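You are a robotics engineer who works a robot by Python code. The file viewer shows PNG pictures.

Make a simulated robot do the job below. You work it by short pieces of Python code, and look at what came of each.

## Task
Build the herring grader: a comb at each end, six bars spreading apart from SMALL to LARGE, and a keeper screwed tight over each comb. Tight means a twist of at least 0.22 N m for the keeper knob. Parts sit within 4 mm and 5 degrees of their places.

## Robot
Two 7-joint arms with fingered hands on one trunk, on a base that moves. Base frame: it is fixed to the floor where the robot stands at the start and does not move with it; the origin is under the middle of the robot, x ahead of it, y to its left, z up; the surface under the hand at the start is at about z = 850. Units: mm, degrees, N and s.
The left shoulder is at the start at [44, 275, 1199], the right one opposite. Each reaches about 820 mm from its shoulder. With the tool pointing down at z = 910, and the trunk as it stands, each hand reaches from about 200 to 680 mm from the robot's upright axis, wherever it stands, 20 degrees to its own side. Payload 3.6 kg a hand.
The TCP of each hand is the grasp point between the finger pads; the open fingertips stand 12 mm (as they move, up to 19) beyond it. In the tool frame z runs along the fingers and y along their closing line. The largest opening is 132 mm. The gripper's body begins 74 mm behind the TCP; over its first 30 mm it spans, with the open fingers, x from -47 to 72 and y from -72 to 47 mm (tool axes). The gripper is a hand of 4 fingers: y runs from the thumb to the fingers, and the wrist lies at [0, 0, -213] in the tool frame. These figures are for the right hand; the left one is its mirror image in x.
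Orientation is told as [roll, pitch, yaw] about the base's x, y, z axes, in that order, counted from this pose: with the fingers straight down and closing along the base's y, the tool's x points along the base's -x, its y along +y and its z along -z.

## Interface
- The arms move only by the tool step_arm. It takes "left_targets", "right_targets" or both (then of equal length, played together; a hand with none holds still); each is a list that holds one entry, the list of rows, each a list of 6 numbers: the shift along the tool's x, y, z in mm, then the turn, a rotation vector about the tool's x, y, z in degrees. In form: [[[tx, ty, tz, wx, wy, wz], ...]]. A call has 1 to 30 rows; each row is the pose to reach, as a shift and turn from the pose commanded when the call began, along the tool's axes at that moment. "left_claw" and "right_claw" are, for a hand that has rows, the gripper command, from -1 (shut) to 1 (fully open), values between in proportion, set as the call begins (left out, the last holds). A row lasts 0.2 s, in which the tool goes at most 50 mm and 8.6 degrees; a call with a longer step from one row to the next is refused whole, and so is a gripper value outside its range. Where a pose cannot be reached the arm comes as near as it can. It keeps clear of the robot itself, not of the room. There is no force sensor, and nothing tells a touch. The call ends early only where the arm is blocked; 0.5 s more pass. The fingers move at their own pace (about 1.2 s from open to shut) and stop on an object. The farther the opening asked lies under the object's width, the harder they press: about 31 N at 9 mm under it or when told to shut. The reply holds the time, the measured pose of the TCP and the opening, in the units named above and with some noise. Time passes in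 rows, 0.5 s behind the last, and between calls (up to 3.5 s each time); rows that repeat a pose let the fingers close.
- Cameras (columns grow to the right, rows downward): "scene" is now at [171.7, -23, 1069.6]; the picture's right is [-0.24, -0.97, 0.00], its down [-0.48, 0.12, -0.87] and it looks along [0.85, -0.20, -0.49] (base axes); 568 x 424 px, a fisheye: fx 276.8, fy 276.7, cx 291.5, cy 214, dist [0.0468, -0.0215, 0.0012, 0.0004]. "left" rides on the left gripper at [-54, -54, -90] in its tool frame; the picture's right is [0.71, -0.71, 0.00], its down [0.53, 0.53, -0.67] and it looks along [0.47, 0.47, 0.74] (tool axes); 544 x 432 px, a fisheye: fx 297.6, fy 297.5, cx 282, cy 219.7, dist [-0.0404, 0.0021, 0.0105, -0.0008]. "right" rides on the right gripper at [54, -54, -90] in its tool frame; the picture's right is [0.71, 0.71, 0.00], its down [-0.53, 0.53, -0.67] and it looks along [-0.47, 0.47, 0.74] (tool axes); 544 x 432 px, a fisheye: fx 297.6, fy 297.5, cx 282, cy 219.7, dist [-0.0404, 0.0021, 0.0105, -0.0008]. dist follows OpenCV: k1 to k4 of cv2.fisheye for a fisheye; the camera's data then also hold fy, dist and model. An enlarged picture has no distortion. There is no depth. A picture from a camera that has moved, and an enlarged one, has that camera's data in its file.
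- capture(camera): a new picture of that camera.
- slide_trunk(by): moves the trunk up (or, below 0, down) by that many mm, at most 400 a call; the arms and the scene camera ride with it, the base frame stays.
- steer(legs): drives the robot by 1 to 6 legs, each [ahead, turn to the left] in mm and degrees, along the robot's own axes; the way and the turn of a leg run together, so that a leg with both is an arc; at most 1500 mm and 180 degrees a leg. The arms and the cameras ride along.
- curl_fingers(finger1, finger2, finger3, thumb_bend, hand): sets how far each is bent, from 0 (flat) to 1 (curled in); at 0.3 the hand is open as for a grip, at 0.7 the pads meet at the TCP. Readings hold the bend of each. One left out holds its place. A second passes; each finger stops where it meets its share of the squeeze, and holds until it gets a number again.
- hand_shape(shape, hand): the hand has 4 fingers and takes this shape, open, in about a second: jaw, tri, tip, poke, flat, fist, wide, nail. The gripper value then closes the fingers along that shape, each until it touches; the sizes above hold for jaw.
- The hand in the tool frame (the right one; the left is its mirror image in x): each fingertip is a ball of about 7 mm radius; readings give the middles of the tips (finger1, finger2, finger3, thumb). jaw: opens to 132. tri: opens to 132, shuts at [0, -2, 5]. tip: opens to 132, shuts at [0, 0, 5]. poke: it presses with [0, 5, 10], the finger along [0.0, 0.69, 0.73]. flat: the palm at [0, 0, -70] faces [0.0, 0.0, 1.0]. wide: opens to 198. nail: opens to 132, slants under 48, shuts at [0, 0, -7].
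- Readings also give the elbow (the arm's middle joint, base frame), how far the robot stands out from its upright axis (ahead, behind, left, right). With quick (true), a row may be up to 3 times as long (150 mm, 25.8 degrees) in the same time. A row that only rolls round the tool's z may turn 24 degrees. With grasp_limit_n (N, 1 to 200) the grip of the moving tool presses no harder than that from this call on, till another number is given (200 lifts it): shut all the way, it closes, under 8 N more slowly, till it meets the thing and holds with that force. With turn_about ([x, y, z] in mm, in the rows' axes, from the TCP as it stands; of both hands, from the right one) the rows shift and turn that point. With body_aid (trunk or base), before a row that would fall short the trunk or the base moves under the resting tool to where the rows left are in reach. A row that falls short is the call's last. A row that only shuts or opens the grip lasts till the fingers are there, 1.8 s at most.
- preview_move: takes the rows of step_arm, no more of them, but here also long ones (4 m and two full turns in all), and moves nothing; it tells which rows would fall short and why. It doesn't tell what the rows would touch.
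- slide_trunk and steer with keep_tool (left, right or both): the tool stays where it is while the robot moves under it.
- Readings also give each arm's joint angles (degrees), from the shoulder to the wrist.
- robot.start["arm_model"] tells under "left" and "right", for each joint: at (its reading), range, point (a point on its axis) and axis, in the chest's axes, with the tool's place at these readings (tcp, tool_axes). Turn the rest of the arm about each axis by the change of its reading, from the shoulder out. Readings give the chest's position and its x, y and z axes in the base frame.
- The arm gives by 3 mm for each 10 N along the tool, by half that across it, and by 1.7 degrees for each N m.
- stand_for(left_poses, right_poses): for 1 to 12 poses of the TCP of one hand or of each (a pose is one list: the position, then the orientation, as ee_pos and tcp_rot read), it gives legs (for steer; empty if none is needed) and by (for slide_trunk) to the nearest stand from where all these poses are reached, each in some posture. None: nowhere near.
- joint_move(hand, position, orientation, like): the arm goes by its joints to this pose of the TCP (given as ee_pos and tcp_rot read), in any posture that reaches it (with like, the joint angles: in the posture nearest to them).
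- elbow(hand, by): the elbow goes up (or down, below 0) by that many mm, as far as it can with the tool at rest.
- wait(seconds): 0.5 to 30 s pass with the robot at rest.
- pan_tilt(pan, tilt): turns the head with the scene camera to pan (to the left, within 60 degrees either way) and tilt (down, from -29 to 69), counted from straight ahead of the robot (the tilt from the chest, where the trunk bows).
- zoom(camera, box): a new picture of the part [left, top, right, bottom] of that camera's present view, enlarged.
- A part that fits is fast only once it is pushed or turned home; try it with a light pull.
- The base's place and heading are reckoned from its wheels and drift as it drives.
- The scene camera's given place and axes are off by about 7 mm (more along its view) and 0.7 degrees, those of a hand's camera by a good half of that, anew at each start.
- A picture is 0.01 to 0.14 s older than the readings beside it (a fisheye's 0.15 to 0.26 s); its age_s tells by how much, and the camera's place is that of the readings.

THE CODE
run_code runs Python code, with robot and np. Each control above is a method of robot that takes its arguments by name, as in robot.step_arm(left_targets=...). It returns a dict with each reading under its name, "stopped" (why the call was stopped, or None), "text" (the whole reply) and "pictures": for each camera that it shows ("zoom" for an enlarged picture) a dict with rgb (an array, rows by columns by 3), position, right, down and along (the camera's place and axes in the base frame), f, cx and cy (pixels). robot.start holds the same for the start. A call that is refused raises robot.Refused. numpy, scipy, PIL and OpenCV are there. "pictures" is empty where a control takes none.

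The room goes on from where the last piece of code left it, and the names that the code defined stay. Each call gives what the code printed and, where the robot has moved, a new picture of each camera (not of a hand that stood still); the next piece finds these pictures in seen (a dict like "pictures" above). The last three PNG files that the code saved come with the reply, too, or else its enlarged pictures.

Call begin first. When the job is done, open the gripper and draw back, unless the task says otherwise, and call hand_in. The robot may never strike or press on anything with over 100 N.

Request:
begin()

```text
The code runs in /workdir/runs/start0.
time: 0.0
left_ee_pos: [412.8, 74.2, 1240.1]
left_tcp_rot: [-0.1, 0.0, 0.1]
left_gripper_width: 131.8
left_shape: jaw
left_bend: [0.3, 0.3, 0.3, 0.3]
left_fingertips: [[-73.5, 0.5, 5.6], [-0.8, 73.3, 4.8], [73.0, -0.2, 5.3], [-0.1, -72.8, 5.6]]
left_joint angles: [109.9, 37.5, -57.2, 82.4, -68.3, 113.2, -13.5]
left_elbow: [325.0, 323.4, 1328.4]
right_ee_pos: [369.6, -272.1, 1192.3]
right_tcp_rot: [-0.1, 0.1, 0.0]
right_gripper_width: 131.9
right_shape: jaw
right_bend: [0.3, 0.3, 0.3, 0.3]
right_fingertips: [[72.1, 0.3, 4.9], [-0.3, 72.4, 5.3], [-71.7, 0.5, 4.6], [0.1, -73.6, 5.0]]
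right_joint angles: [88.3, 70.5, -44.0, 111.0, 115.3, -115.2, -21.6]
right_elbow: [249.9, -500.4, 1271.3]
trunk travel left (down, up): [-450.0, 226.0]
robot x, y, heading: [-0.3, -0.6, -0.1]
stands out: [493.0, 253.0, 392.0, 571.0]
chest position: [5.9, -0.1, 1172.4]
chest axes: [[0.9998, 0.0001, -0.0218], [-0.0001, 1.0, 0.0], [0.0218, 0.0, 0.9998]]
head pan, tilt: [-13.6, 29.5]
at 0 s; pictures: scene, right, left
```

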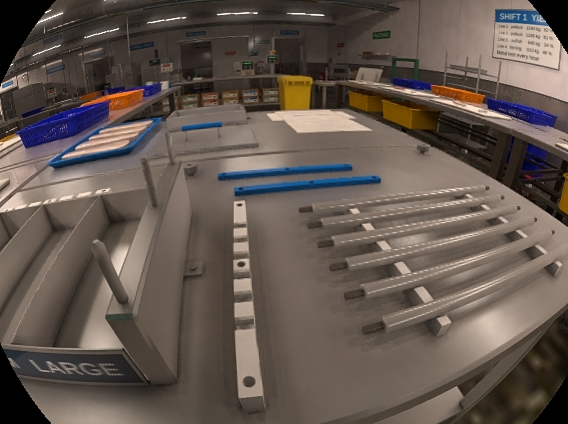

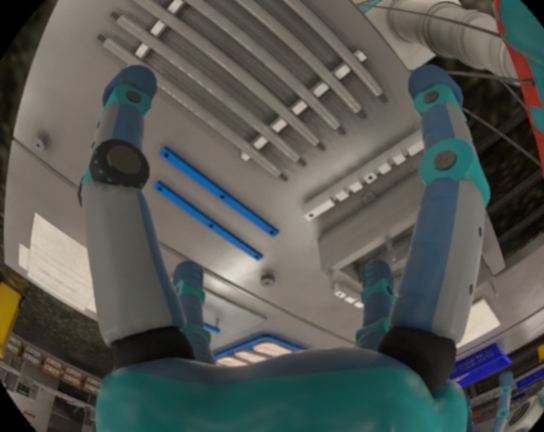

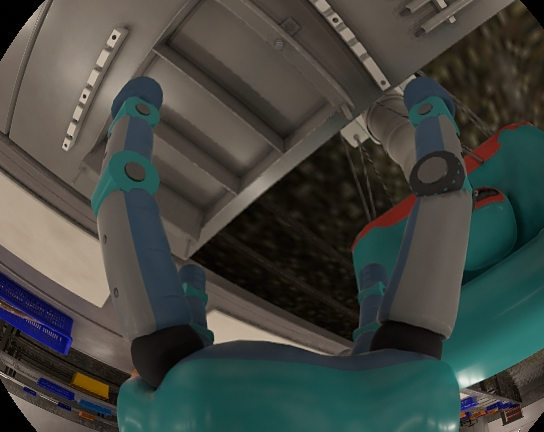

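```python
print(robot.start.keys())
print(robot.start['arm_model'])
for k,v in robot.start['pictures'].items():
    print(k,{a:b for a,b in v.items() if a!='rgb'})
r=robot.pan_tilt(pan=20,tilt=35)
print(r['text'])
print(r['pictures'].keys())
```

```text
dict_keys(['stopped', 'text', 'time', 'left_ee_pos', 'left_tcp_rot', 'left_gripper_width', 'left_shape', 'left_bend', 'left_fingertips', 'left_joint angles', 'left_elbow', 'right_ee_pos', 'right_tcp_rot', 'right_gripper_width', 'right_shape', 'right_bend', 'right_fingertips', 'right_joint angles', 'right_elbow', 'trunk travel left (down, up)', 'robot x, y, heading', 'stands out', 'chest position', 'chest axes', 'head pan, tilt', 'pictures', 'arm_model'])
{'left': {'at': [109.95, 37.51, -57.24, 82.43, -68.32, 113.24, -13.48], 'range': [[-66.0, 170.0], [-23.0, 147.0], [-147.0, 147.0], [2.0, 144.0], [-164.0, 164.0], [-115.0, 115.0], [-172.0, 172.0]], 'point': [[18.9, 214.6, 1.5], [37.8, 274.7, 27.3], [120.3, 296.9, 65.5], [315.3, 321.5, 165.0], [359.3, 249.5, 212.3], [399.4, 74.5, 290.4], [400.7, 74.5, 235.5]], 'axis': [[0.0003, -0.9553, -0.2955], [-0.342, -0.2778, 0.8977], [-0.8812, -0.2372, -0.409], [0.4643, -0.2702, -0.8435], [-0.2048, 0.8938, -0.3991], [0.9723, 0.2329, 0.0226], [-0.0232, -0.0004, 0.9997]], 'slides': [False, False, False, False, False, False, False], 'tcp': [404.3, 74.6, 77.6], 'tool_axes': [[-0.9997, 0.0002, -0.0232], [0.0002, 1.0, 0.0004], [0.0232, 0.0004, -0.9997]]}, 'right': {'at': [88.32, 70.48, -44.0, 111.05, 115.28, -115.22, -21.63], 'range': [[-66.0, 170.0], [-23.0, 147.0], [-147.0, 147.0], [2.0, 144.0], [-164.0, 164.0], [-115.0, 115.0], [-172.0, 172.0]], 'point': [[18.9, -214.5, 1.5], [39.0, -276.8, 20.2], [94.9, -349.0, 40.8], [242.2, -499.8, 105.0], [294.4, -436.9, 156.7], [357.9, -272.2, 241.5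], [359.1, -272.2, 186.5]], 'axis': [[-0.0003, -0.9553, 0.2955], [-0.0285, -0.2954, -0.9549], [0.5973, -0.7711, 0.2207], [-0.5567, -0.2006, 0.8061], [0.3243, 0.8409, 0.4332], [0.9293, -0.3688, 0.0203], [0.0218, -0.0001, -0.9998]], 'slides': [False, False, False, False, False, False, False], 'tcp': [362.5, -272.2, 28.7], 'tool_axes': [[-0.9998, 0.0002, -0.0218], [0.0002, 1.0, -0.0001], [0.0218, -0.0001, -0.9998]]}}
scene {'position': array([ 171.7,  -23. , 1069.6]), 'right': array([-2.355e-01, -9.719e-01,  2.000e-04]), 'down': array([-0.479 ,  0.1159, -0.8701]), 'along': array([ 0.8456, -0.205 , -0.4928]), 'f': 276.8, 'cx': 291.5, 'cy': 214.0, 'fy': 276.7, 'dist': array([ 0.0468, -0.0215,  0.0012,  0.0004]), 'model': 'fisheye', 'age_s': 0.247}
right {'position': array([ 316.2, -325.8, 1283.8]), 'right': array([-0.7067,  0.7075,  0.0026]), 'down': array([0.5286, 0.5257, 0.6666]), 'along': array([ 0.4702,  0.4724, -0.7455]), 'f': 297.6, 'cx': 282.0, 'cy': 219.7, 'fy': 297.5, 'dist': array([-0.0404,  0.0021,  0.0105, -0.0008]), 'model': 'fisheye', 'age_s': 0.188}
left {'position': array([ 466.5,   19.2, 1330.9]), 'right': array([-0.708 , -0.7062,  0.0011]), 'down': array([-0.525 ,  0.5274,  0.668 ]), 'along': array([-0.4722,  0.4723, -0.7442]), 'f': 297.6, 'cx': 282.0, 'cy': 219.7, 'fy': 297.5, 'dist': array([-0.0404,  0.0021,  0.0105, -0.0008]), 'model': 'fisheye', 'age_s': 0.228}
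time: 1.4
left_ee_pos: [412.3, 74.8, 1239.9]
left_tcp_rot: [-0.1, 0.0, 0.1]
left_gripper_width: 131.8
left_shape: jaw
left_bend: [0.3, 0.3, 0.3, 0.3]
left_fingertips: [[-73.5, 0.5, 5.6], [-0.8, 73.3, 4.8], [73.0, -0.2, 5.3], [-0.1, -72.8, 5.6]]
left_joint angles: [109.8, 37.5, -57.3, 82.5, -68.3, 113.2, -13.5]
left_elbow: [323.1, 322.8, 1329.4]
right_ee_pos: [368.8, -272.4, 1191.4]
right_tcp_rot: [-0.1, 0.1, 0.0]
right_gripper_width: 131.9
right_shape: jaw
right_bend: [0.3, 0.3, 0.3, 0.3]
right_fingertips: [[72.1, 0.3, 4.9], [-0.3, 72.4, 5.3], [-71.7, 0.5, 4.6], [0.1, -73.6, 5.0]]
right_joint angles: [88.2, 70.4, -44.0, 111.1, 115.2, -115.2, -21.6]
right_elbow: [247.0, -500.5, 1268.3]
trunk travel left (down, up): [-450.0, 226.0]
robot x, y, heading: [-0.3, -0.6, -0.1]
stands out: [493.0, 253.0, 392.0, 571.0]
chest position: [5.9, -0.1, 1172.4]
chest axes: [[0.9998, 0.0001, -0.0218], [-0.0001, 1.0, 0.0], [0.0218, 0.0, 0.9998]]
head pan, tilt: [20.0, 35.0]
dict_keys([])
at 1 s; pictures: scene
```

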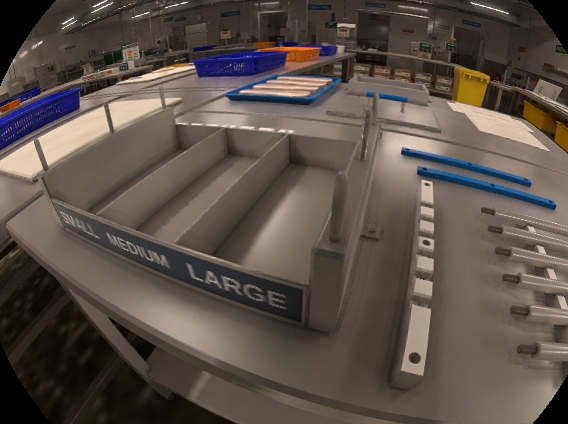

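```python
import cv2, json, pickle
from PIL import Image
from scipy.spatial.transform import Rotation as Rot
def ray(p,u,v):
    fy=p.get('fy',p['f'])
    x=(u-p['cx'])/p['f']; y=(v-p['cy'])/fy
    if p.get('model')=='fisheye':
        td=np.hypot(x,y); k=p['dist']; t=td
        for i in range(20):
            f=t*(1+k[0]*t**2+k[1]*t**4+k[2]*t**6+k[3]*t**8)-td
            df=1+3*k[0]*t**2+5*k[1]*t**4+7*k[2]*t**6+9*k[3]*t**8
            t-=f/df
        s=np.sin(t)/td if td>1e-9 else 1
        d=np.array([x*s,y*s,np.cos(t)])
    else:
        d=np.array([x,y,1.]); d/=np.linalg.norm(d)
    w=d[0]*np.array(p['right'])+d[1]*np.array(p['down'])+d[2]*np.array(p['along'])
    return w/np.linalg.norm(w)
def onz(p,u,v,z):
    d=ray(p,u,v); o=np.array(p['position']); return o+d*(z-o[2])/d[2]
def proj(p,X):
    X=np.atleast_2d(np.array(X,float))-np.array(p['position'])
    c=np.stack([X@np.array(p['right']),X@np.array(p['down']),X@np.array(p['along'])],-1)
    fy=p.get('fy',p['f'])
    if p.get('model')=='fisheye':
        r=np.hypot(c[:,0],c[:,1]); t=np.arctan2(r,c[:,2]); k=p['dist']
        td=t*(1+k[0]*t**2+k[1]*t**4+k[2]*t**6+k[3]*t**8); s=td/np.maximum(r,1e-9)
        return np.stack([c[:,0]*s*p['f']+p['cx'],c[:,1]*s*fy+p['cy']],-1)
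    return np.stack([c[:,0]/c[:,2]*p['f']+p['cx'],c[:,1]/c[:,2]*fy+p['cy']],-1)
def tri(obs):
    A=np.zeros((3,3));b=np.zeros(3)
    for p,u,v in obs:
        d=ray(p,u,v);M=np.eye(3)-np.outer(d,d);A+=M;b+=M@np.array(p['position'])
    X=np.linalg.solve(A,b)
    res=[np.linalg.norm(np.cross(X-np.array(p['position']),ray(p,u,v))) for p,u,v in obs]
    return X,np.round(res,1)
def save(p,name):
    Image.fromarray(p['rgb'] if isinstance(p,dict) else p).save(name)
def zoom(cam,box,name=None):
    r=robot.zoom(camera=cam,box=[int(b) for b in box]); p=r['pictures']['zoom']
    if name: save(p,name)
    return p
np.set_printoptions(suppress=True,precision=2,linewidth=160)
z1=zoom('scene',[20,70,220,270],'a.png')
z2=zoom('scene',[280,80,480,280],'b.png')
z3=zoom('scene',[290,200,500,410],'c.png')
print({a:b for a,b in z1.items() if a!='rgb'}, z1['rgb'].shape)
```

```text
{'position': array([ 165.8,   32.4, 1060.3]), 'right': array([ 0.34, -0.94, -0.  ]), 'down': array([-0.54, -0.2 , -0.82]), 'along': array([ 0.77,  0.28, -0.57]), 'f': 409.3, 'cx': 676.4, 'cy': 402.2, 'age_s': 0.24} (568, 568, 3)
at 1 s; pictures: a.png, b.png, c.png
```

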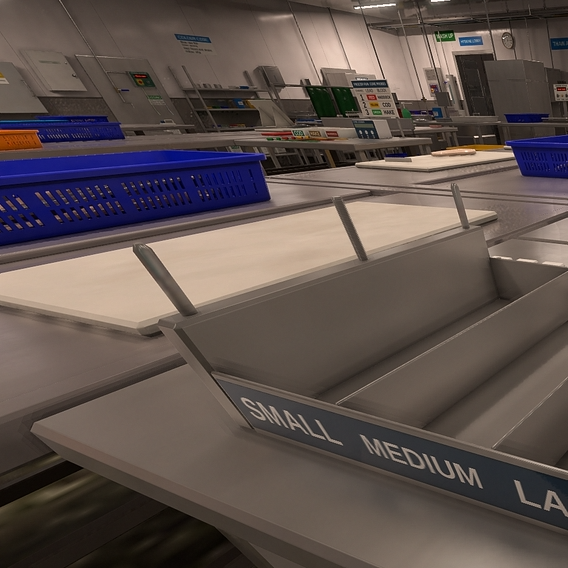

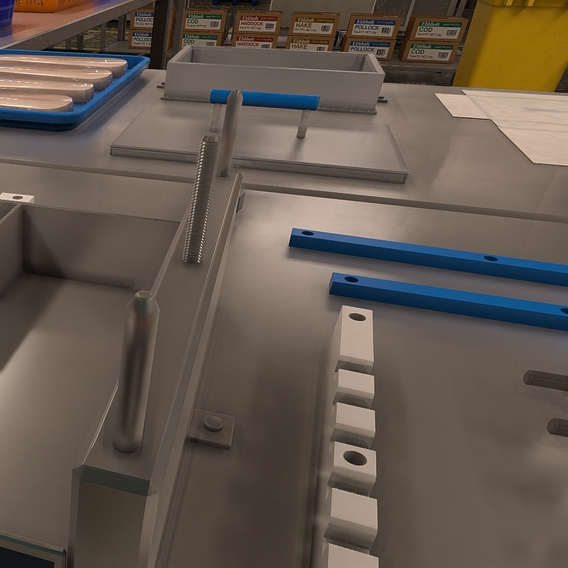

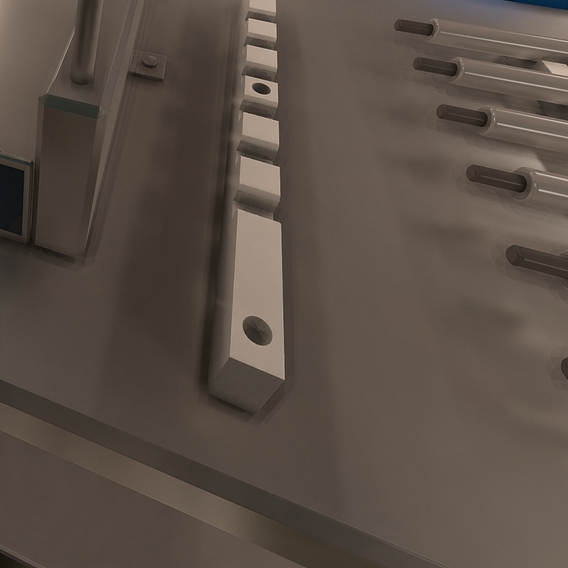

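```python
S0=dict(robot.start['pictures'])
S1=seen['scene']
zl1=zoom('left',[30,0,210,180],'a.png')
zl2=zoom('left',[230,0,410,180],'b.png')
zr1=zoom('right',[220,120,440,340],'c.png')
```

```text
at 1 s; pictures: a.png, b.png, c.png
```

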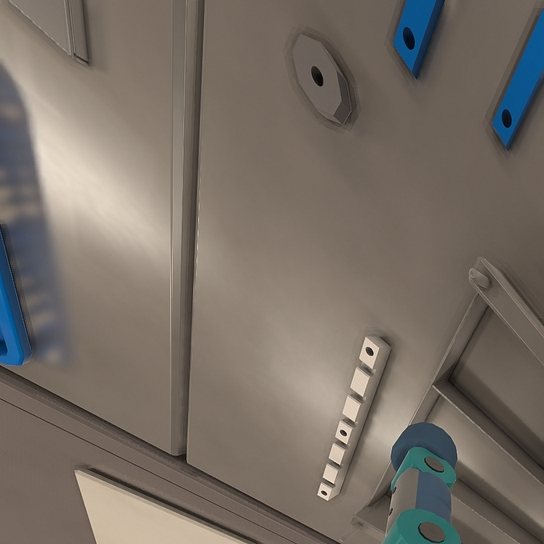

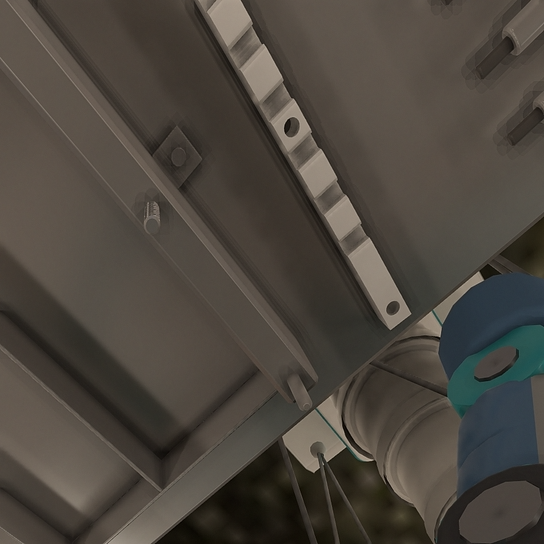

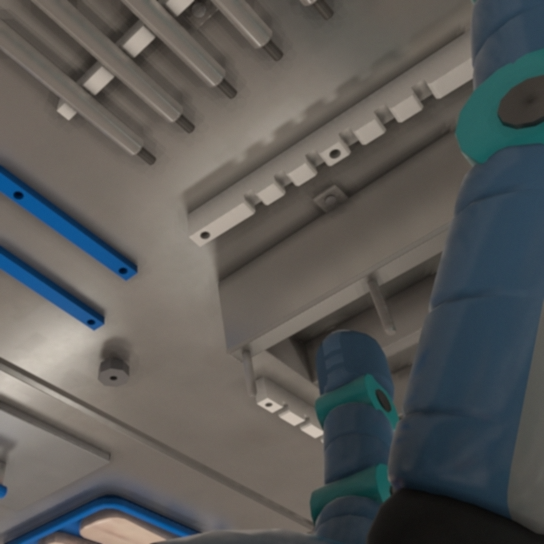

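```python
def ortho(p,z,xr,yr,s=1.0,grid=50):
    # image: up=+x, left=+y ; s px per mm
    W=int((yr[1]-yr[0])*s);H=int((xr[1]-xr[0])*s)
    yy=yr[1]-(np.arange(W)+0.5)/s; xx=xr[1]-(np.arange(H)+0.5)/s
    X,Y=np.meshgrid(xx,yy,indexing='ij')
    P=np.stack([X.ravel(),Y.ravel(),np.full(X.size,z)],-1)
    uv=proj(p,P).astype(np.float32)
    back=((P-p['position'])@np.array(p['along']))<=1
    if p.get('model')!='fisheye': uv[back]=-100
    im=cv2.remap(p['rgb'],uv[:,0].reshape(H,W),uv[:,1].reshape(H,W),cv2.INTER_CUBIC)
    im=np.ascontiguousarray(im)
    if grid:
        for x in range(int(np.ceil(xr[0]/grid))*grid,int(xr[1])+1,grid):
            r=int((xr[1]-x)*s); cv2.line(im,(0,r),(12,r),(255,255,0),1); cv2.putText(im,str(x),(14,r+4),0,0.35,(255,255,0),1)
            for y in range(int(np.ceil(yr[0]/grid))*grid,int(yr[1])+1,grid):
                c=int((yr[1]-y)*s); cv2.drawMarker(im,(c,r),(255,255,0),cv2.MARKER_CROSS,5,1)
        for y in range(int(np.ceil(yr[0]/grid))*grid,int(yr[1])+1,grid):
            c=int((yr[1]-y)*s); cv2.putText(im,str(y),(c-12,H-4),0,0.35,(255,255,0),1)
    return im
r=robot.slide_trunk(by=200)
print(r['text'])
r=robot.pan_tilt(pan=0,tilt=50)
S2=robot.capture(camera='scene')['pictures']['scene']
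print({a:b for a,b in S2.items() if a!='rgb'})
save(ortho(S2,850,(150,900),(-650,500),1.0),'a.png')
```

```text
time: 4.4
left_ee_pos: [413.2, 74.2, 1438.9]
left_tcp_rot: [-0.1, 0.0, 0.1]
left_gripper_width: 131.8
left_shape: jaw
left_bend: [0.3, 0.3, 0.3, 0.3]
left_fingertips: [[-73.5, 0.5, 5.6], [-0.8, 73.3, 4.8], [73.0, -0.2, 5.3], [-0.1, -72.8, 5.6]]
left_joint angles: [107.7, 36.1, -55.5, 81.3, -70.0, 114.5, -13.9]
left_elbow: [323.2, 319.0, 1523.9]
right_ee_pos: [370.5, -272.0, 1390.0]
right_tcp_rot: [-0.1, 0.1, 0.0]
right_gripper_width: 131.9
right_shape: jaw
right_bend: [0.3, 0.3, 0.3, 0.3]
right_fingertips: [[72.1, 0.3, 4.9], [-0.3, 72.4, 5.3], [-71.7, 0.5, 4.6], [0.1, -73.6, 5.0]]
right_joint angles: [87.4, 69.8, -44.8, 110.1, 114.6, -115.0, -22.4]
right_elbow: [247.0, -498.1, 1471.2]
trunk travel left (down, up): [-650.0, 26.0]
robot x, y, heading: [-0.3, -0.6, -0.1]
stands out: [493.0, 253.0, 389.0, 570.0]
chest position: [1.7, -1.6, 1372.2]
chest axes: [[1.0, 0.0001, -0.0012], [-0.0001, 1.0, 0.0001], [0.0012, -0.0001, 1.0]]
head pan, tilt: [20.0, 35.0]
{'position': array([ 158.4,    0.1, 1237.8]), 'right': array([ 0., -1.,  0.]), 'down': array([-0.77, -0.  , -0.64]), 'along': array([ 0.64,  0.  , -0.77]), 'f': 276.8, 'cx': 291.5, 'cy': 214.0, 'fy': 276.7, 'dist': array([ 0.05, -0.02,  0.  ,  0.  ]), 'model': 'fisheye', 'age_s': 0.249}
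at 6 s; pictures: scene, right, left, a.png
```

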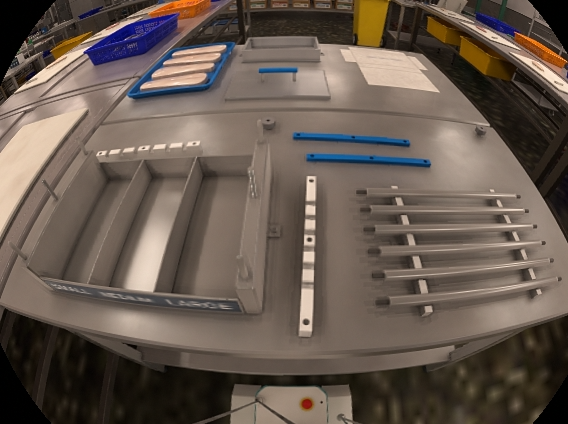

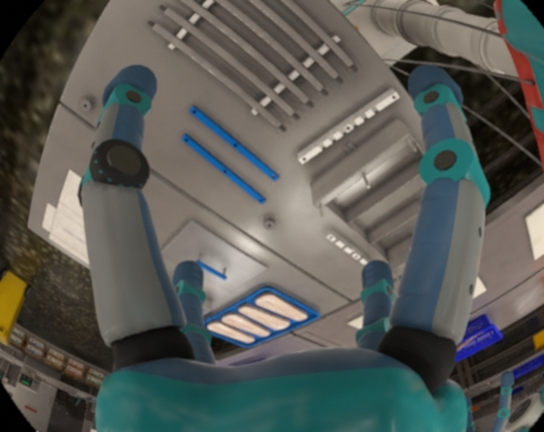

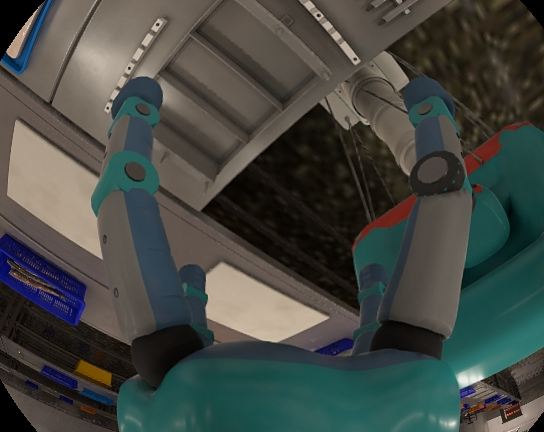

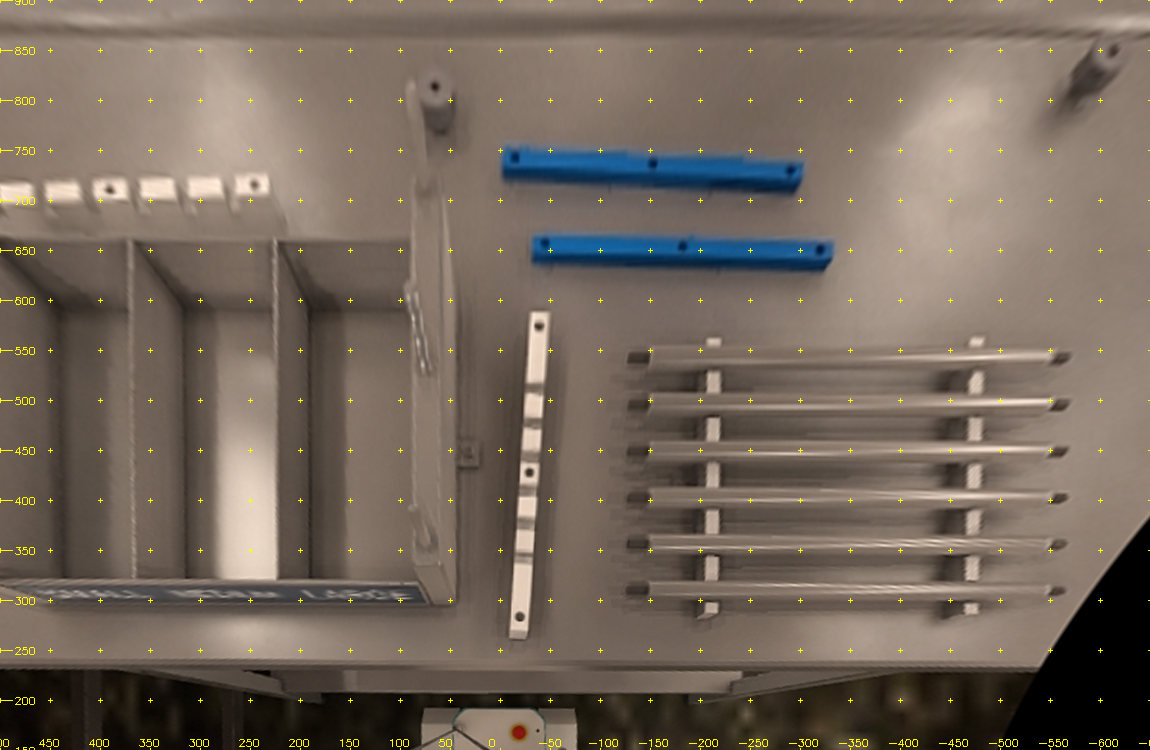

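```python
Za=zoom('scene',[80,110,220,180],'a.png')
Zb=zoom('scene',[220,100,320,200],'b.png')
Zc=zoom('scene',[210,160,400,350],'c.png')
```

```text
at 6 s; pictures: a.png, b.png, c.png
```

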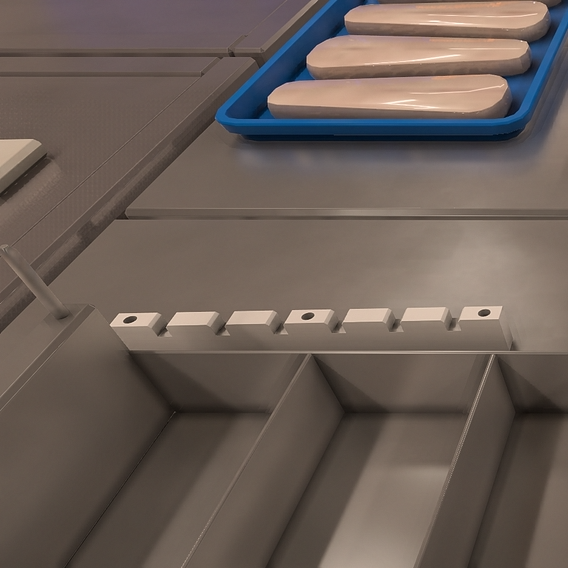

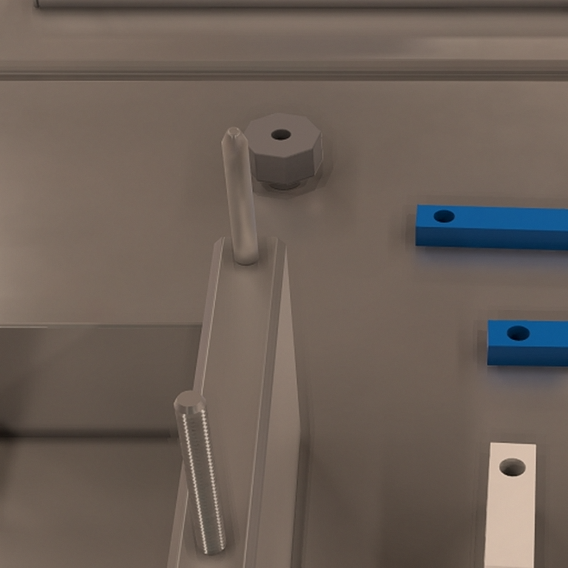

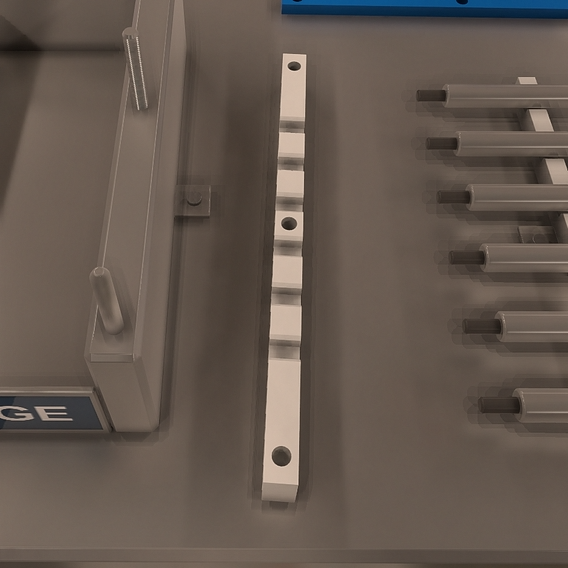

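```python
for n,o in dict(
 pinRfar=[(Zb,234,130),(z2,236,92),(zl1,478,278)],
 studR=[(Zb,190,398),(z2,210,137),(zl2,151,226),(zr1,391,330)],
 studRbase=[(Zb,211,549),(z2,191,258),(zr1,372,279)],
 pinRnear=[(Zc,99,271),(z2,143,295),(zl2,306,406)],
 pinRnearbase=[(Zc,114,326),(z2,127,445)],
 knob1=[(Zb,281,134),(zl1,317,76),(zr1,114,377)],
 kA1=[(Zb,444,216),(z2,307,233),(zl1,408,38),(zr1,91,323)],
 kB1=[(Zb,518,333),(z2,352,279),(zl1,506,118),(zr1,123,271)],
 cSfar=[(Zb,512,467),(z2,357,317),(zr1,205,235)],
 cSmid=[(Zc,289,224),(z2,355,458),(zl2,292,126),(zr1,335,154)],
 cSnear=[(Zc,282,455),(z3,257,330),(zl2,393,308)],
 cL1=[(Za,484,313),(zl1,370,351),(zr1,269,404)],
 cL2=[(Za,307,316),(zl1,343,433)],
 cL3=[(Za,130,319),(zl1,324,493)],
 pinLfar=[(Za,5,248),(z1,454,185)],
 ).items():
    print(n,*tri(o))
robot.pan_tilt(pan=40,tilt=45)
S3=robot.capture(camera='scene')['pictures']['scene']
Zd=zoom('scene',[130,110,330,310],'a.png')
```

```text
pinRfar [ 553.33   53.   1000.23] [3.5 2.9 2.3]
studR [435.83  53.45 995.91] [3.9 3.7 4.6 8.9]
studRbase [435.92  51.64 943.49] [3.8 4.5 7.8]
pinRnear [309.24  55.58 988.56] [1.1 2.1 2.2]
pinRnearbase [308.61  54.34 940.84] [1.4 1.4]
knob1 [741.87  56.6  879.32] [9.8 6.3 9.2]
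kA1 [698.84 -15.06 870.2 ] [6.2 3.1 7.9 9.2]
kB1 [622.16 -43.6  868.38] [5.4 3.2 8.3 8.2]
cSfar [528.68 -38.79 885.77] [4.1 2.  6. ]
cSmid [401.2  -27.74 881.48] [2.4 3.4 6.7 4.4]
cSnear [272.14 -18.2  879.44] [1.8 4.7 5.8]
cL1 [648.3  214.59 884.02] [8.9 3.8 9. ]
cL2 [635.99 335.88 899.84] [1.8 1.8]
cL3 [632.32 460.48 899.22] [2.7 2.7]
pinLfar [563.79 439.19 996.4 ] [1.5 1.5]
at 7 s; pictures: scene, a.png
```

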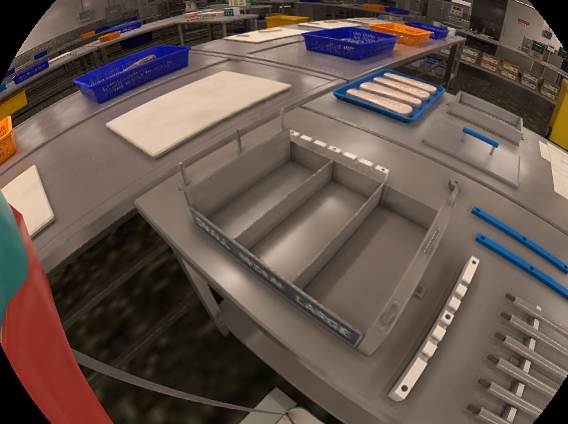

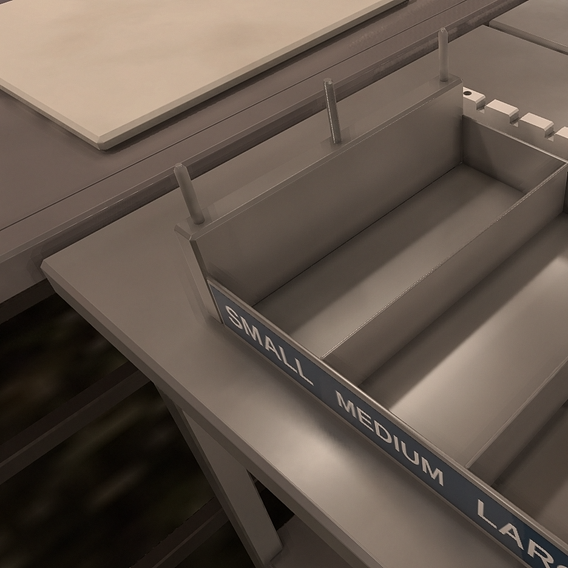

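```python
R0=np.diag([-1.,1,-1])
def rpy2R(o): return Rot.from_euler('xyz',o,degrees=True).as_matrix()@R0
def R2rpy(R): return Rot.from_matrix(R@R0.T).as_euler('xyz',degrees=True)
robot.pan_tilt(pan=-40,tilt=45)
rr=robot.capture(camera='scene'); S4=rr['pictures']['scene']; print(rr.keys()); print(rr['text'])
save(S4,'a.png')
r=robot.pan_tilt(pan=0,tilt=69)
S5=robot.capture(camera='scene')['pictures']['scene']
Ze=zoom('scene',[180,220,400,424],'b.png')
```

```text
dict_keys(['stopped', 'text', 'taken', 'pictures'])
taken
at 10 s; pictures: scene, a.png, b.png
```

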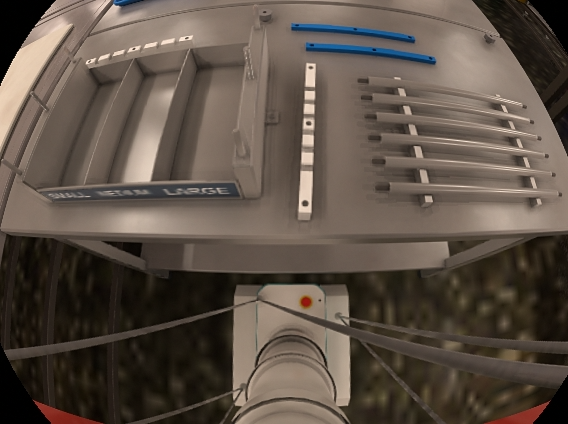

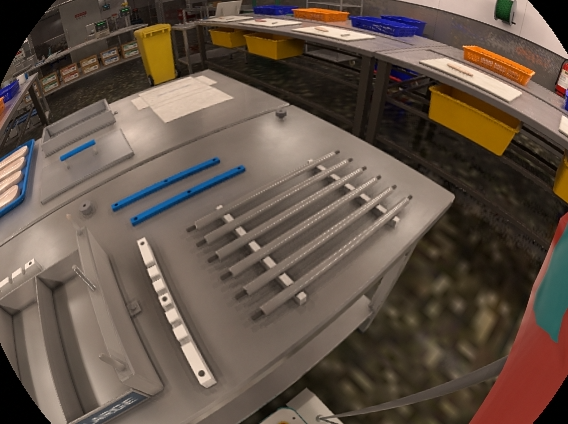

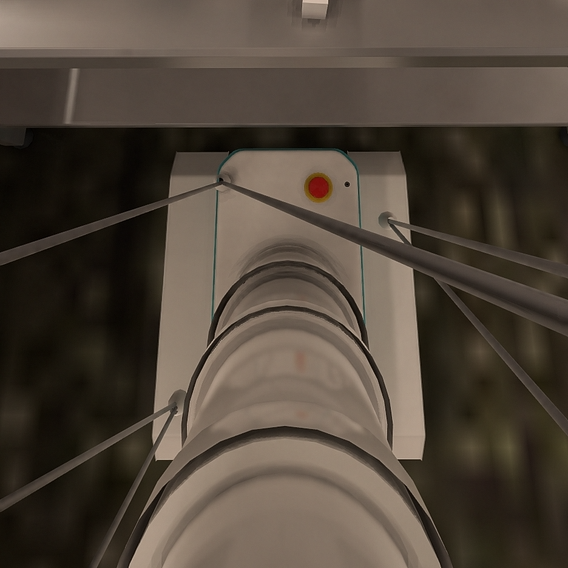

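```python
ST={}
def upd(r):
    if 'left_ee_pos' in r: ST.update({k:v for k,v in r.items() if k not in('pictures',)})
    if r.get('stopped'): print('STOPPED:',r['stopped'])
    return r
def pose(h): return np.array(ST[h+'_ee_pos'],float), rpy2R(ST[h+'_tcp_rot'])
def show(h):
    print(h,ST[h+'_ee_pos'],ST[h+'_tcp_rot'],'w',ST[h+'_gripper_width'],'bend',ST[h+'_bend'],'q',ST[h+'_joint angles'],'elb',ST[h+'_elbow'],'t',ST['time'])
def mkrows(p0,Ra,way,step=40,ang=7.5):
    rows=[];pp,Rp=p0,Ra
    for (p1,R1) in way:
        p1=np.array(p1,float)
        rv=Rot.from_matrix(Rp.T@R1).as_rotvec()
        n=int(max(1,np.ceil(np.linalg.norm(p1-pp)/step),np.ceil(np.degrees(np.linalg.norm(rv))/ang)))
        for i in range(1,n+1):
            p=pp+(p1-pp)*i/n; R=Rp@Rot.from_rotvec(rv*i/n).as_matrix()
            rows.append((p,R))
        pp,Rp=p1,R1
    return rows
def rel(p0,Ra,rows):
    return [[float(x) for x in np.r_[Ra.T@(p-p0),Rot.from_matrix(Ra.T@R).as_rotvec(degrees=True)]] for p,R in rows]
def toR(o,h=None):
    if o is None: return pose(h)[1]
    o=np.array(o,float)
    return o if o.shape==(3,3) else rpy2R(o)
def path(h,way,step=40,ang=7.5,claw=None,**kw):
    p0,Ra=pose(h)
    rows=mkrows(p0,Ra,[(p,toR(o,h)) for p,o in way],step,ang)
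    while rows:
        ch,rows=rows[:30],rows[30:]
        a={h+'_targets':[rel(p0,Ra,ch)]}
        if claw is not None: a[h+'_claw']=claw
        r=upd(robot.step_arm(**a,**kw))
        if r.get('stopped'): print(r['text'][:400]); return r
        p0,Ra=ch[-1]
    return r
def move(h,p,o=None,**kw): return path(h,[(p,o)],**kw)
def shift(h,d,step=40,**kw):
    return move(h,pose(h)[0]+np.array(d,float),None,step=step,**kw)
def prev(h,way):
    p0,Ra=pose(h)
    r=robot.preview_move(**{h+'_targets':[rel(p0,Ra,[(np.array(p,float),toR(o,h)) for p,o in way])]})
    return r['text']
def wait(s=0.5): return upd(robot.wait(seconds=s))
def cap(c): return robot.capture(camera=c)['pictures'][c]
SZ={'scene':(568,424),'left':(544,432),'right':(544,432)}
def zoomat(c,X,half=45,P=None,name=None):
    P=P or cap(c); u,v=proj(P,X)[0]; W,H=SZ[c]
    u=min(max(u,half),W-half); v=min(max(v,half),H-half)
    return zoom(c,[round(u-half),round(v-half),round(u-half)+2*half,round(v-half)+2*half],name)
wait()
PT=dict(kA1=[698,-15,866],kA2=[692,-143,866],kA3=[686,-271,866],kB1=[622,-43,866],kB2=[618,-171,866],kB3=[614,-299,866],
 cS1=[272,-18,882],cS2=[401,-28,882],cS3=[529,-38,882],cL1=[648,214,890],cL2=[642,341,890],cL3=[636,468,890],n1=[742,57,880],n2=[775,-555,880])
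robot.pan_tilt(pan=0,tilt=45)
P=cap('scene')
def patch(Z,X,half=20,s=5):
    return ortho(Z,X[2],(X[0]-half,X[0]+half),(X[1]-half,X[1]+half),s,grid=0)
ims=[]
for k,X in PT.items():
    Z=zoomat('scene',X,45,P); ims.append(patch(Z,X,30,3))
save(np.vstack([np.hstack(ims[:7]),np.hstack(ims[7:])]),'a.png')
print(prev('right',[([600,-200,1050],[0,0,0])]))
```

```text
every row is in reach
right fingertips at the last pose, as now bent (base frame): [[528.0, -200.0, 1047.0], [600.0, -128.0, 1048.0], [672.0, -200.0, 1048.0], [600.0, -273.0, 1047.0]]
at 12 s; pictures: scene, a.png
```

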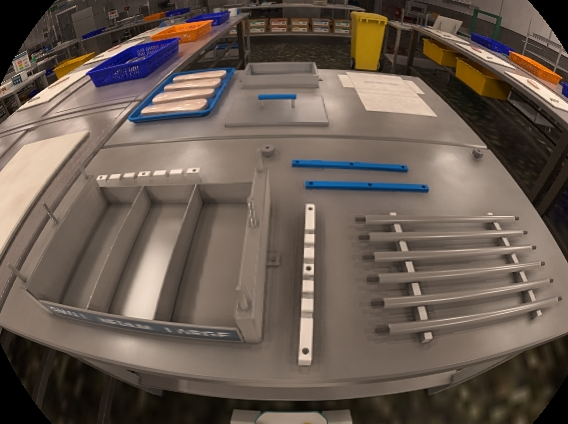

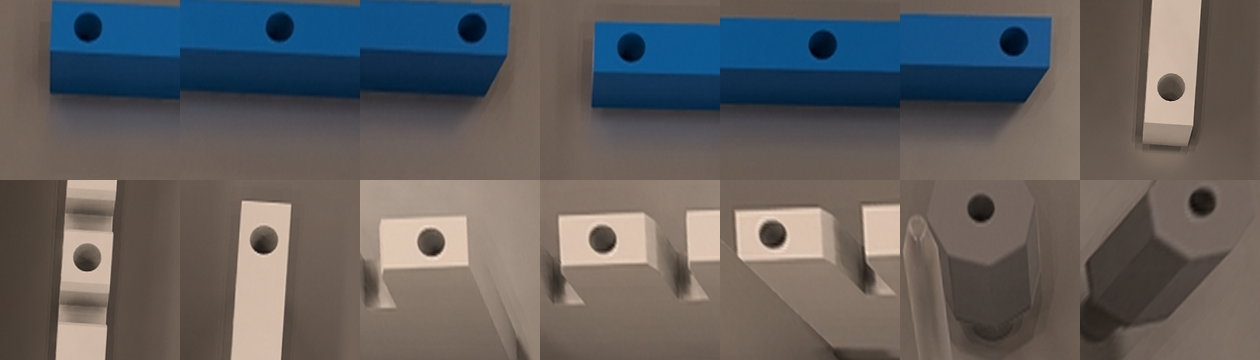

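```python
from scipy import ndimage as ndi, optimize as opt
def findhole(Z,X,half=30,s=4,r0=4.6,minscore=0.22):
    im=patch(Z,X,half,s); g=im.astype(np.float32).max(2); g=cv2.GaussianBlur(g,(0,0),1.0)
    valid=cv2.erode((im.max(2)>0).astype(np.uint8),np.ones((3,3)))
    L=np.log(g+8); sc=[]
    for a in np.arange(16)*np.pi/8:
        d=np.array([np.sin(a),np.cos(a)])*s
        sc.append(ndi.shift(L,-d*(r0+1.6),order=1,mode='nearest')-ndi.shift(L,-d*(r0-1.8),order=1,mode='nearest'))
    sc=np.sort(np.array(sc),0); S=sc[:6].mean(0)
    m=int(7*s); S[:m]=-9;S[-m:]=-9;S[:,:m]=-9;S[:,-m:]=-9
    c=np.array(np.unravel_index(S.argmax(),S.shape),float); score=S.max()
    if score<minscore: return None,im,score
    for it in range(2):
        pts=[]
        for a in np.arange(48)*np.pi/24:
            d=np.array([np.sin(a),np.cos(a)]); rs=np.arange((r0-2.0)*s,(r0+2.0)*s,0.25)
            v=ndi.map_coordinates(g,(c[:,None]+d[:,None]*rs),order=1)
            lo,hi=v[:4].mean(),v[-4:].mean(); gr=np.gradient(v); gr=np.maximum(gr,0)**3
            if hi-lo<4 or gr.sum()==0: continue
            pts.append(c+d*(rs*gr).sum()/gr.sum())
        pts=np.array(pts)
        if len(pts)<36: return None,im,score
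        f=opt.least_squares(lambda q:np.linalg.norm(pts-q[:2],axis=1)-q[2],[*c,r0*s],loss='soft_l1',f_scale=0.5)
        c=f.x[:2]; rad=f.x[2]/s; rms=np.sqrt(np.mean(f.fun**2))/s
    Y=np.array([X[0]+half-(c[0]+0.5)/s,X[1]+half-(c[1]+0.5)/s,X[2]])
    im=im.copy(); cv2.circle(im,(int(round(c[1]*16)),int(round(c[0]*16))),int(rad*s*16),(0,255,0) if rms<0.4 else (255,0,0),1,cv2.LINE_AA,4)
    if rms>0.4: return None,im,score
    return (Y,rad),im,score
OBS=[]; VIEW=[0]
def camR(p):
    M=np.stack([p['right'],p['down'],p['along']],1).astype(float); U,_,V=np.linalg.svd(M); return U@V
CAL={c:np.zeros(6) for c in SZ}
def corr(p,c):
    q=dict(p); R=camR(p); q['position']=np.array(p['position'])+R@CAL[c][:3]
    R2=R@Rot.from_rotvec(CAL[c][3:],degrees=True).as_matrix(); q['right'],q['down'],q['along']=R2.T; return q
def survey(c,keys=None,half=30,tag=None):
    P=cap(c); Pc=corr(P,c); ims=[]; VIEW[0]+=1; W,H=SZ[c]; got=[]
    for k in keys or PT:
        X=np.array(PT[k],float); u,v=proj(Pc,X)[0]
        if not(25<u<W-25 and 20<v<H-20): continue
        if ray(Pc,u,v)@np.array(Pc['along'])<0.6: continue
        Z=zoomat(c,X,45,Pc); Zc_=corr(Z,c)
        res,im,sc=findhole(Zc_,X,half)
        im=cv2.resize(im,(120,120),interpolation=cv2.INTER_AREA); cv2.putText(im,k,(2,10),0,0.4,(255,255,0),1); ims.append(im)
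        if res:
            d=res[0]-Zc_['position']; d/=np.linalg.norm(d)
            OBS.append(dict(c=c,k=k,view=VIEW[0],o=np.array(Z['position'],float),R=camR(Z),d=camR(Zc_).T@d,Y=res[0],r=res[1])); got.append(k)
    print(c,VIEW[0],got)
    while len(ims)<14: ims.append(np.zeros((120,120,3),np.uint8))
    return np.hstack(ims[:14])
PT.update(kA1=[718,-14,866],kA2=[712,-146,866],kA3=[706,-278,866],kB1=[636,-43,866],kB2=[633,-175,866],kB3=[630,-307,866],cS1=[273,-19,882],cS2=[405,-27,882],cS3=[539,-36,882],cL1=[657,221,890],cL2=[652,350,890],cL3=[648,480,890],n1=[762,60,880],n2=[797,-565,880])
rowsim=[]
import time; t0=time.time()
for pt in [(0,45),(35,40),(-35,40)]:
    robot.pan_tilt(pan=pt[0],tilt=pt[1]); wait(0.5)
    rowsim.append(survey('scene',half=22))
rowsim.append(survey('left',half=30)); rowsim.append(survey('right',half=30))
save(np.vstack(rowsim),'a.png'); print(time.time()-t0)
```

```text
scene 1 ['kA1', 'kA2', 'kA3', 'kB1', 'kB2', 'kB3', 'cS1', 'cS2', 'cS3', 'cL1', 'cL2', 'cL3', 'n1', 'n2']
scene 2 ['kA1', 'kA2', 'kB1', 'kB2', 'cS2', 'cS3', 'cL1', 'cL2', 'cL3', 'n1']
scene 3 ['kA1', 'kA2', 'kA3', 'kB1', 'kB2', 'kB3', 'cS1', 'cS2', 'cS3', 'cL1', 'n1', 'n2']
left 4 ['cS1', 'cL1', 'cL2', 'cL3']
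right 5 ['kA1', 'kA2', 'kA3', 'kB1', 'kB2', 'kB3', 'cS1', 'cS2', 'cS3', 'cL1', 'n1', 'n2']
107.97420692443848
at 18 s; pictures: scene, a.png
```

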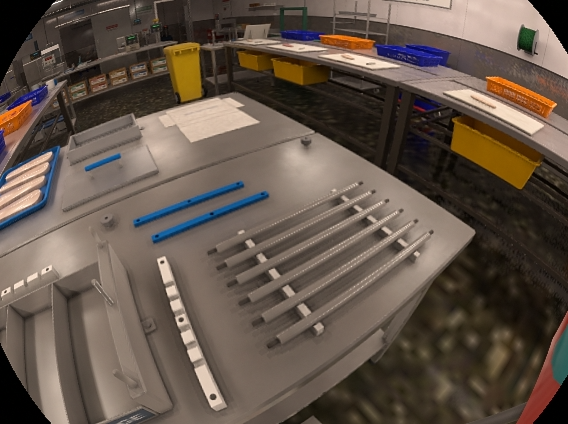

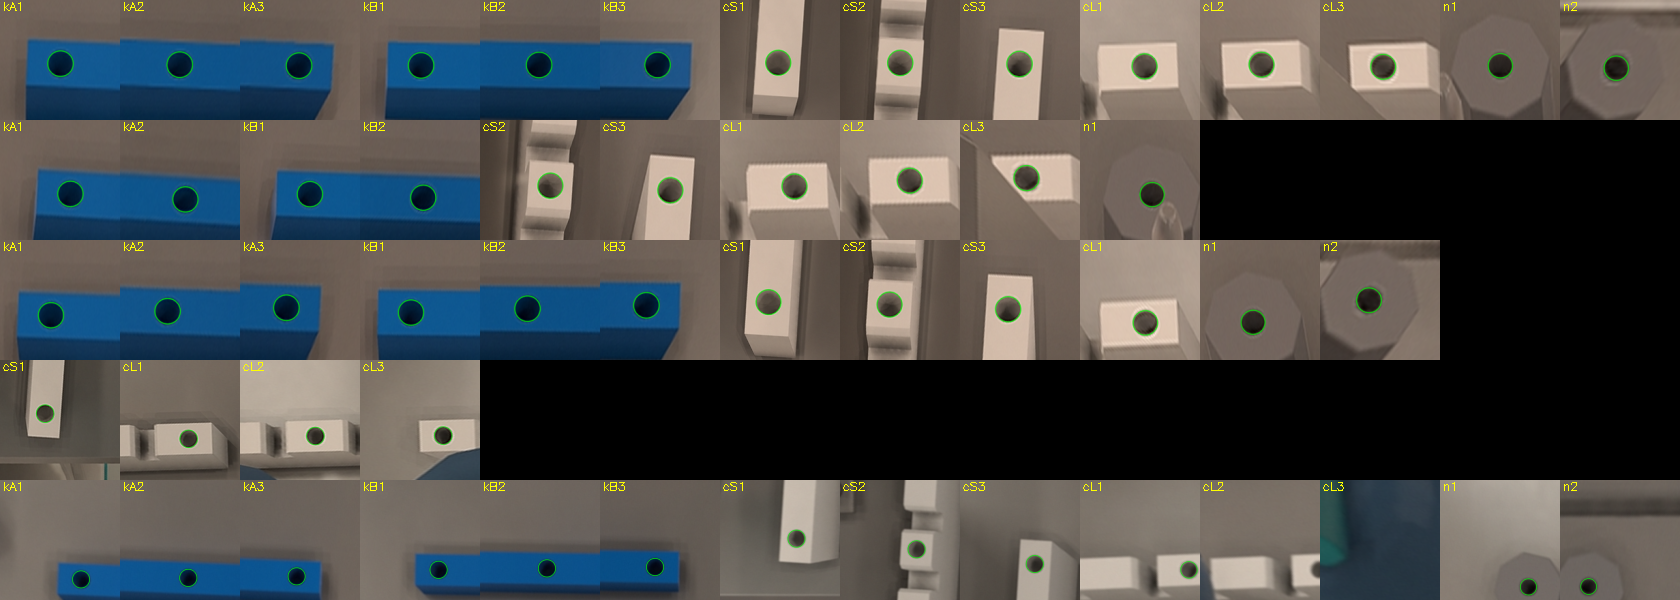

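```python
def bundle(keys=None,verbose=True):
    keys=keys or sorted({o['k'] for o in OBS}); cams=list(SZ); obs=[o for o in OBS if o['k'] in keys]
    views=sorted({o['view'] for o in obs})
    def unpack(x): return {c:x[6*i:6*i+6] for i,c in enumerate(cams)},{k:x[18+3*i:21+3*i] for i,k in enumerate(keys)},{v:x[18+3*len(keys)+6*i:18+3*len(keys)+6*i+6] for i,v in enumerate(views)}
    def res(x,raw=False):
        C,X,V=unpack(x); out=[]; cache={}
        for o in obs:
            if o['view'] not in cache:
                e=C[o['c']]+V[o['view']]; cache[o['view']]=(e[:3],Rot.from_rotvec(e[3:],degrees=True).as_matrix())
            t,dR=cache[o['view']]
            org=o['o']+o['R']@t; d=o['R']@dR@o['d']; v=X[o['k']]-org
            out.append(np.cross(v,d)/(1 if raw else 0.25))
        if raw: return np.array(out)
        out=list(np.ravel(out))
        for c in cams: out+=list(C[c][:3]/(6 if c=='scene' else 3))+list(C[c][3:]/(0.6 if c=='scene' else 0.35))
        for v in views: out+=list(V[v][:3]/0.4)+list(V[v][3:]/0.06)
        for k in keys: out+=list((X[k]-np.array(PT[k]))/100)
        return np.array(out)
    x0=np.r_[np.concatenate([CAL[c] for c in cams]),np.concatenate([PT[k] for k in keys]),np.zeros(6*len(views))]
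    f=opt.least_squares(res,x0,loss='soft_l1',f_scale=2)
    C,X,V=unpack(f.x); r=np.linalg.norm(res(f.x,True),axis=1)
    cov=np.linalg.inv(f.jac.T@f.jac); sd=np.sqrt(np.diag(cov)); sC,sX,_=unpack(sd)
    for c in cams: CAL[c]=C[c].copy()
    for k in keys: PT[k]=X[k].copy()
    if verbose:
        for c in cams: print(c,C[c],'sd',sC[c])
        for k in keys: print(k,X[k],sX[k],len([o for o in obs if o['k']==k]))
        print('rms',np.sqrt(np.mean(r**2)),[(o['view'],o['k'],round(a,1)) for o,a in zip(obs,r) if a>0.7])
        print({v:np.round(V[v],2).tolist() for v in views})
bundle()
upd(robot.slide_trunk(by=-150)); show('left'); show('right')
print(prev('right',[([520,-150,1120],[0,0,45])]))
print(prev('right',[([520,-150,1120],[0,0,135])]))
print(prev('left',[([520,250,1150],[0,0,-45])]))
```

```text
scene [ 0.75  0.63 13.59 -0.89 -0.04  0.04] sd [0.7  2.17 2.19 0.09 0.16 0.15]
left [ 1.05  1.52 -3.06  0.22  0.32  0.12] sd [2.36 2.36 2.51 0.24 0.21 0.21]
right [ 1.55  0.35  1.37 -0.28  0.19  0.27] sd [2.69 2.11 1.94 0.16 0.19 0.18]
cL1 [649.89 215.16 878.94] [4.31 2.81 4.98] 5
cL2 [645.63 342.89 879.05] [4.41 3.62 5.03] 3
cL3 [641.32 470.53 879.  ] [4.54 4.59 5.1 ] 3
cS1 [273.2  -18.25 878.77] [1.6  1.   4.79] 4
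cS2 [400.74 -26.64 878.83] [2.39 1.33 4.78] 4
cS3 [528.35 -34.99 878.77] [3.27 1.73 4.84] 4
kA1 [703.37 -14.14 858.98] [4.66 2.32 5.1 ] 4
kA2 [ 697.19 -141.83  859.01] [4.65 2.46 5.12] 4
kA3 [ 691.2  -269.6   858.85] [4.73 2.95 5.19] 3
kB1 [624.71 -42.52 859.13] [4.03 2.06 5.05] 4
kB2 [ 622.1  -170.35  858.8 ] [4.05 2.32 5.08] 4
kB3 [ 618.93 -298.07  858.91] [4.16 2.92 5.16] 3
n1 [745.13  57.66 872.26] [4.99 2.55 5.03] 4
n2 [ 776.86 -545.31  871.96] [6.12 5.12 5.49] 3
rms 0.05776524610784712 []
{1: [-0.0, -0.03, 0.14, -0.0, -0.0, 0.0], 2: [-0.02, 0.03, -0.04, -0.01, 0.0, -0.0], 3: [0.03, 0.0, -0.05, -0.0, -0.0, 0.0], 4: [0.02, 0.03, -0.05, 0.01, 0.01, 0.0], 5: [0.03, 0.01, 0.02, -0.01, 0.01, 0.01]}
left [411.3, 74.3, 1291.5] [-0.1, 0.0, 0.1] w 131.8 bend [0.3, 0.3, 0.3, 0.3] q [107.9, 36.1, -54.5, 81.6, -70.3, 115.2, -13.3] elb [326.6, 316.8, 1372.9] t 20.4
right [369.6, -271.6, 1241.3] [-0.1, 0.1, 0.0] w 131.9 bend [0.3, 0.3, 0.3, 0.3] q [87.9, 70.1, -44.4, 110.5, 114.9, -115.2, -22.1] elb [248.5, -500.1, 1321.3] t 20.4
every row is in reach
right fingertips at the last pose, as now bent (base frame): [[468.0, -201.0, 1117.0], [468.0, -99.0, 1117.0], [570.0, -100.0, 1117.0], [571.0, -202.0, 1117.0]]
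every row is in reach
right fingertips at the last pose, as now bent (base frame): [[570.0, -201.0, 1117.0], [468.0, -201.0, 1117.0], [468.0, -100.0, 1117.0], [571.0, -99.0, 1117.0]]
every row is in reach
left fingertips at the last pose, as now bent (base frame): [[572.0, 199.0, 1145.0], [572.0, 302.0, 1145.0], [469.0, 302.0, 1145.0], [469.0, 199.0, 1145.0]]
at 20 s; pictures: scene, right, left
```

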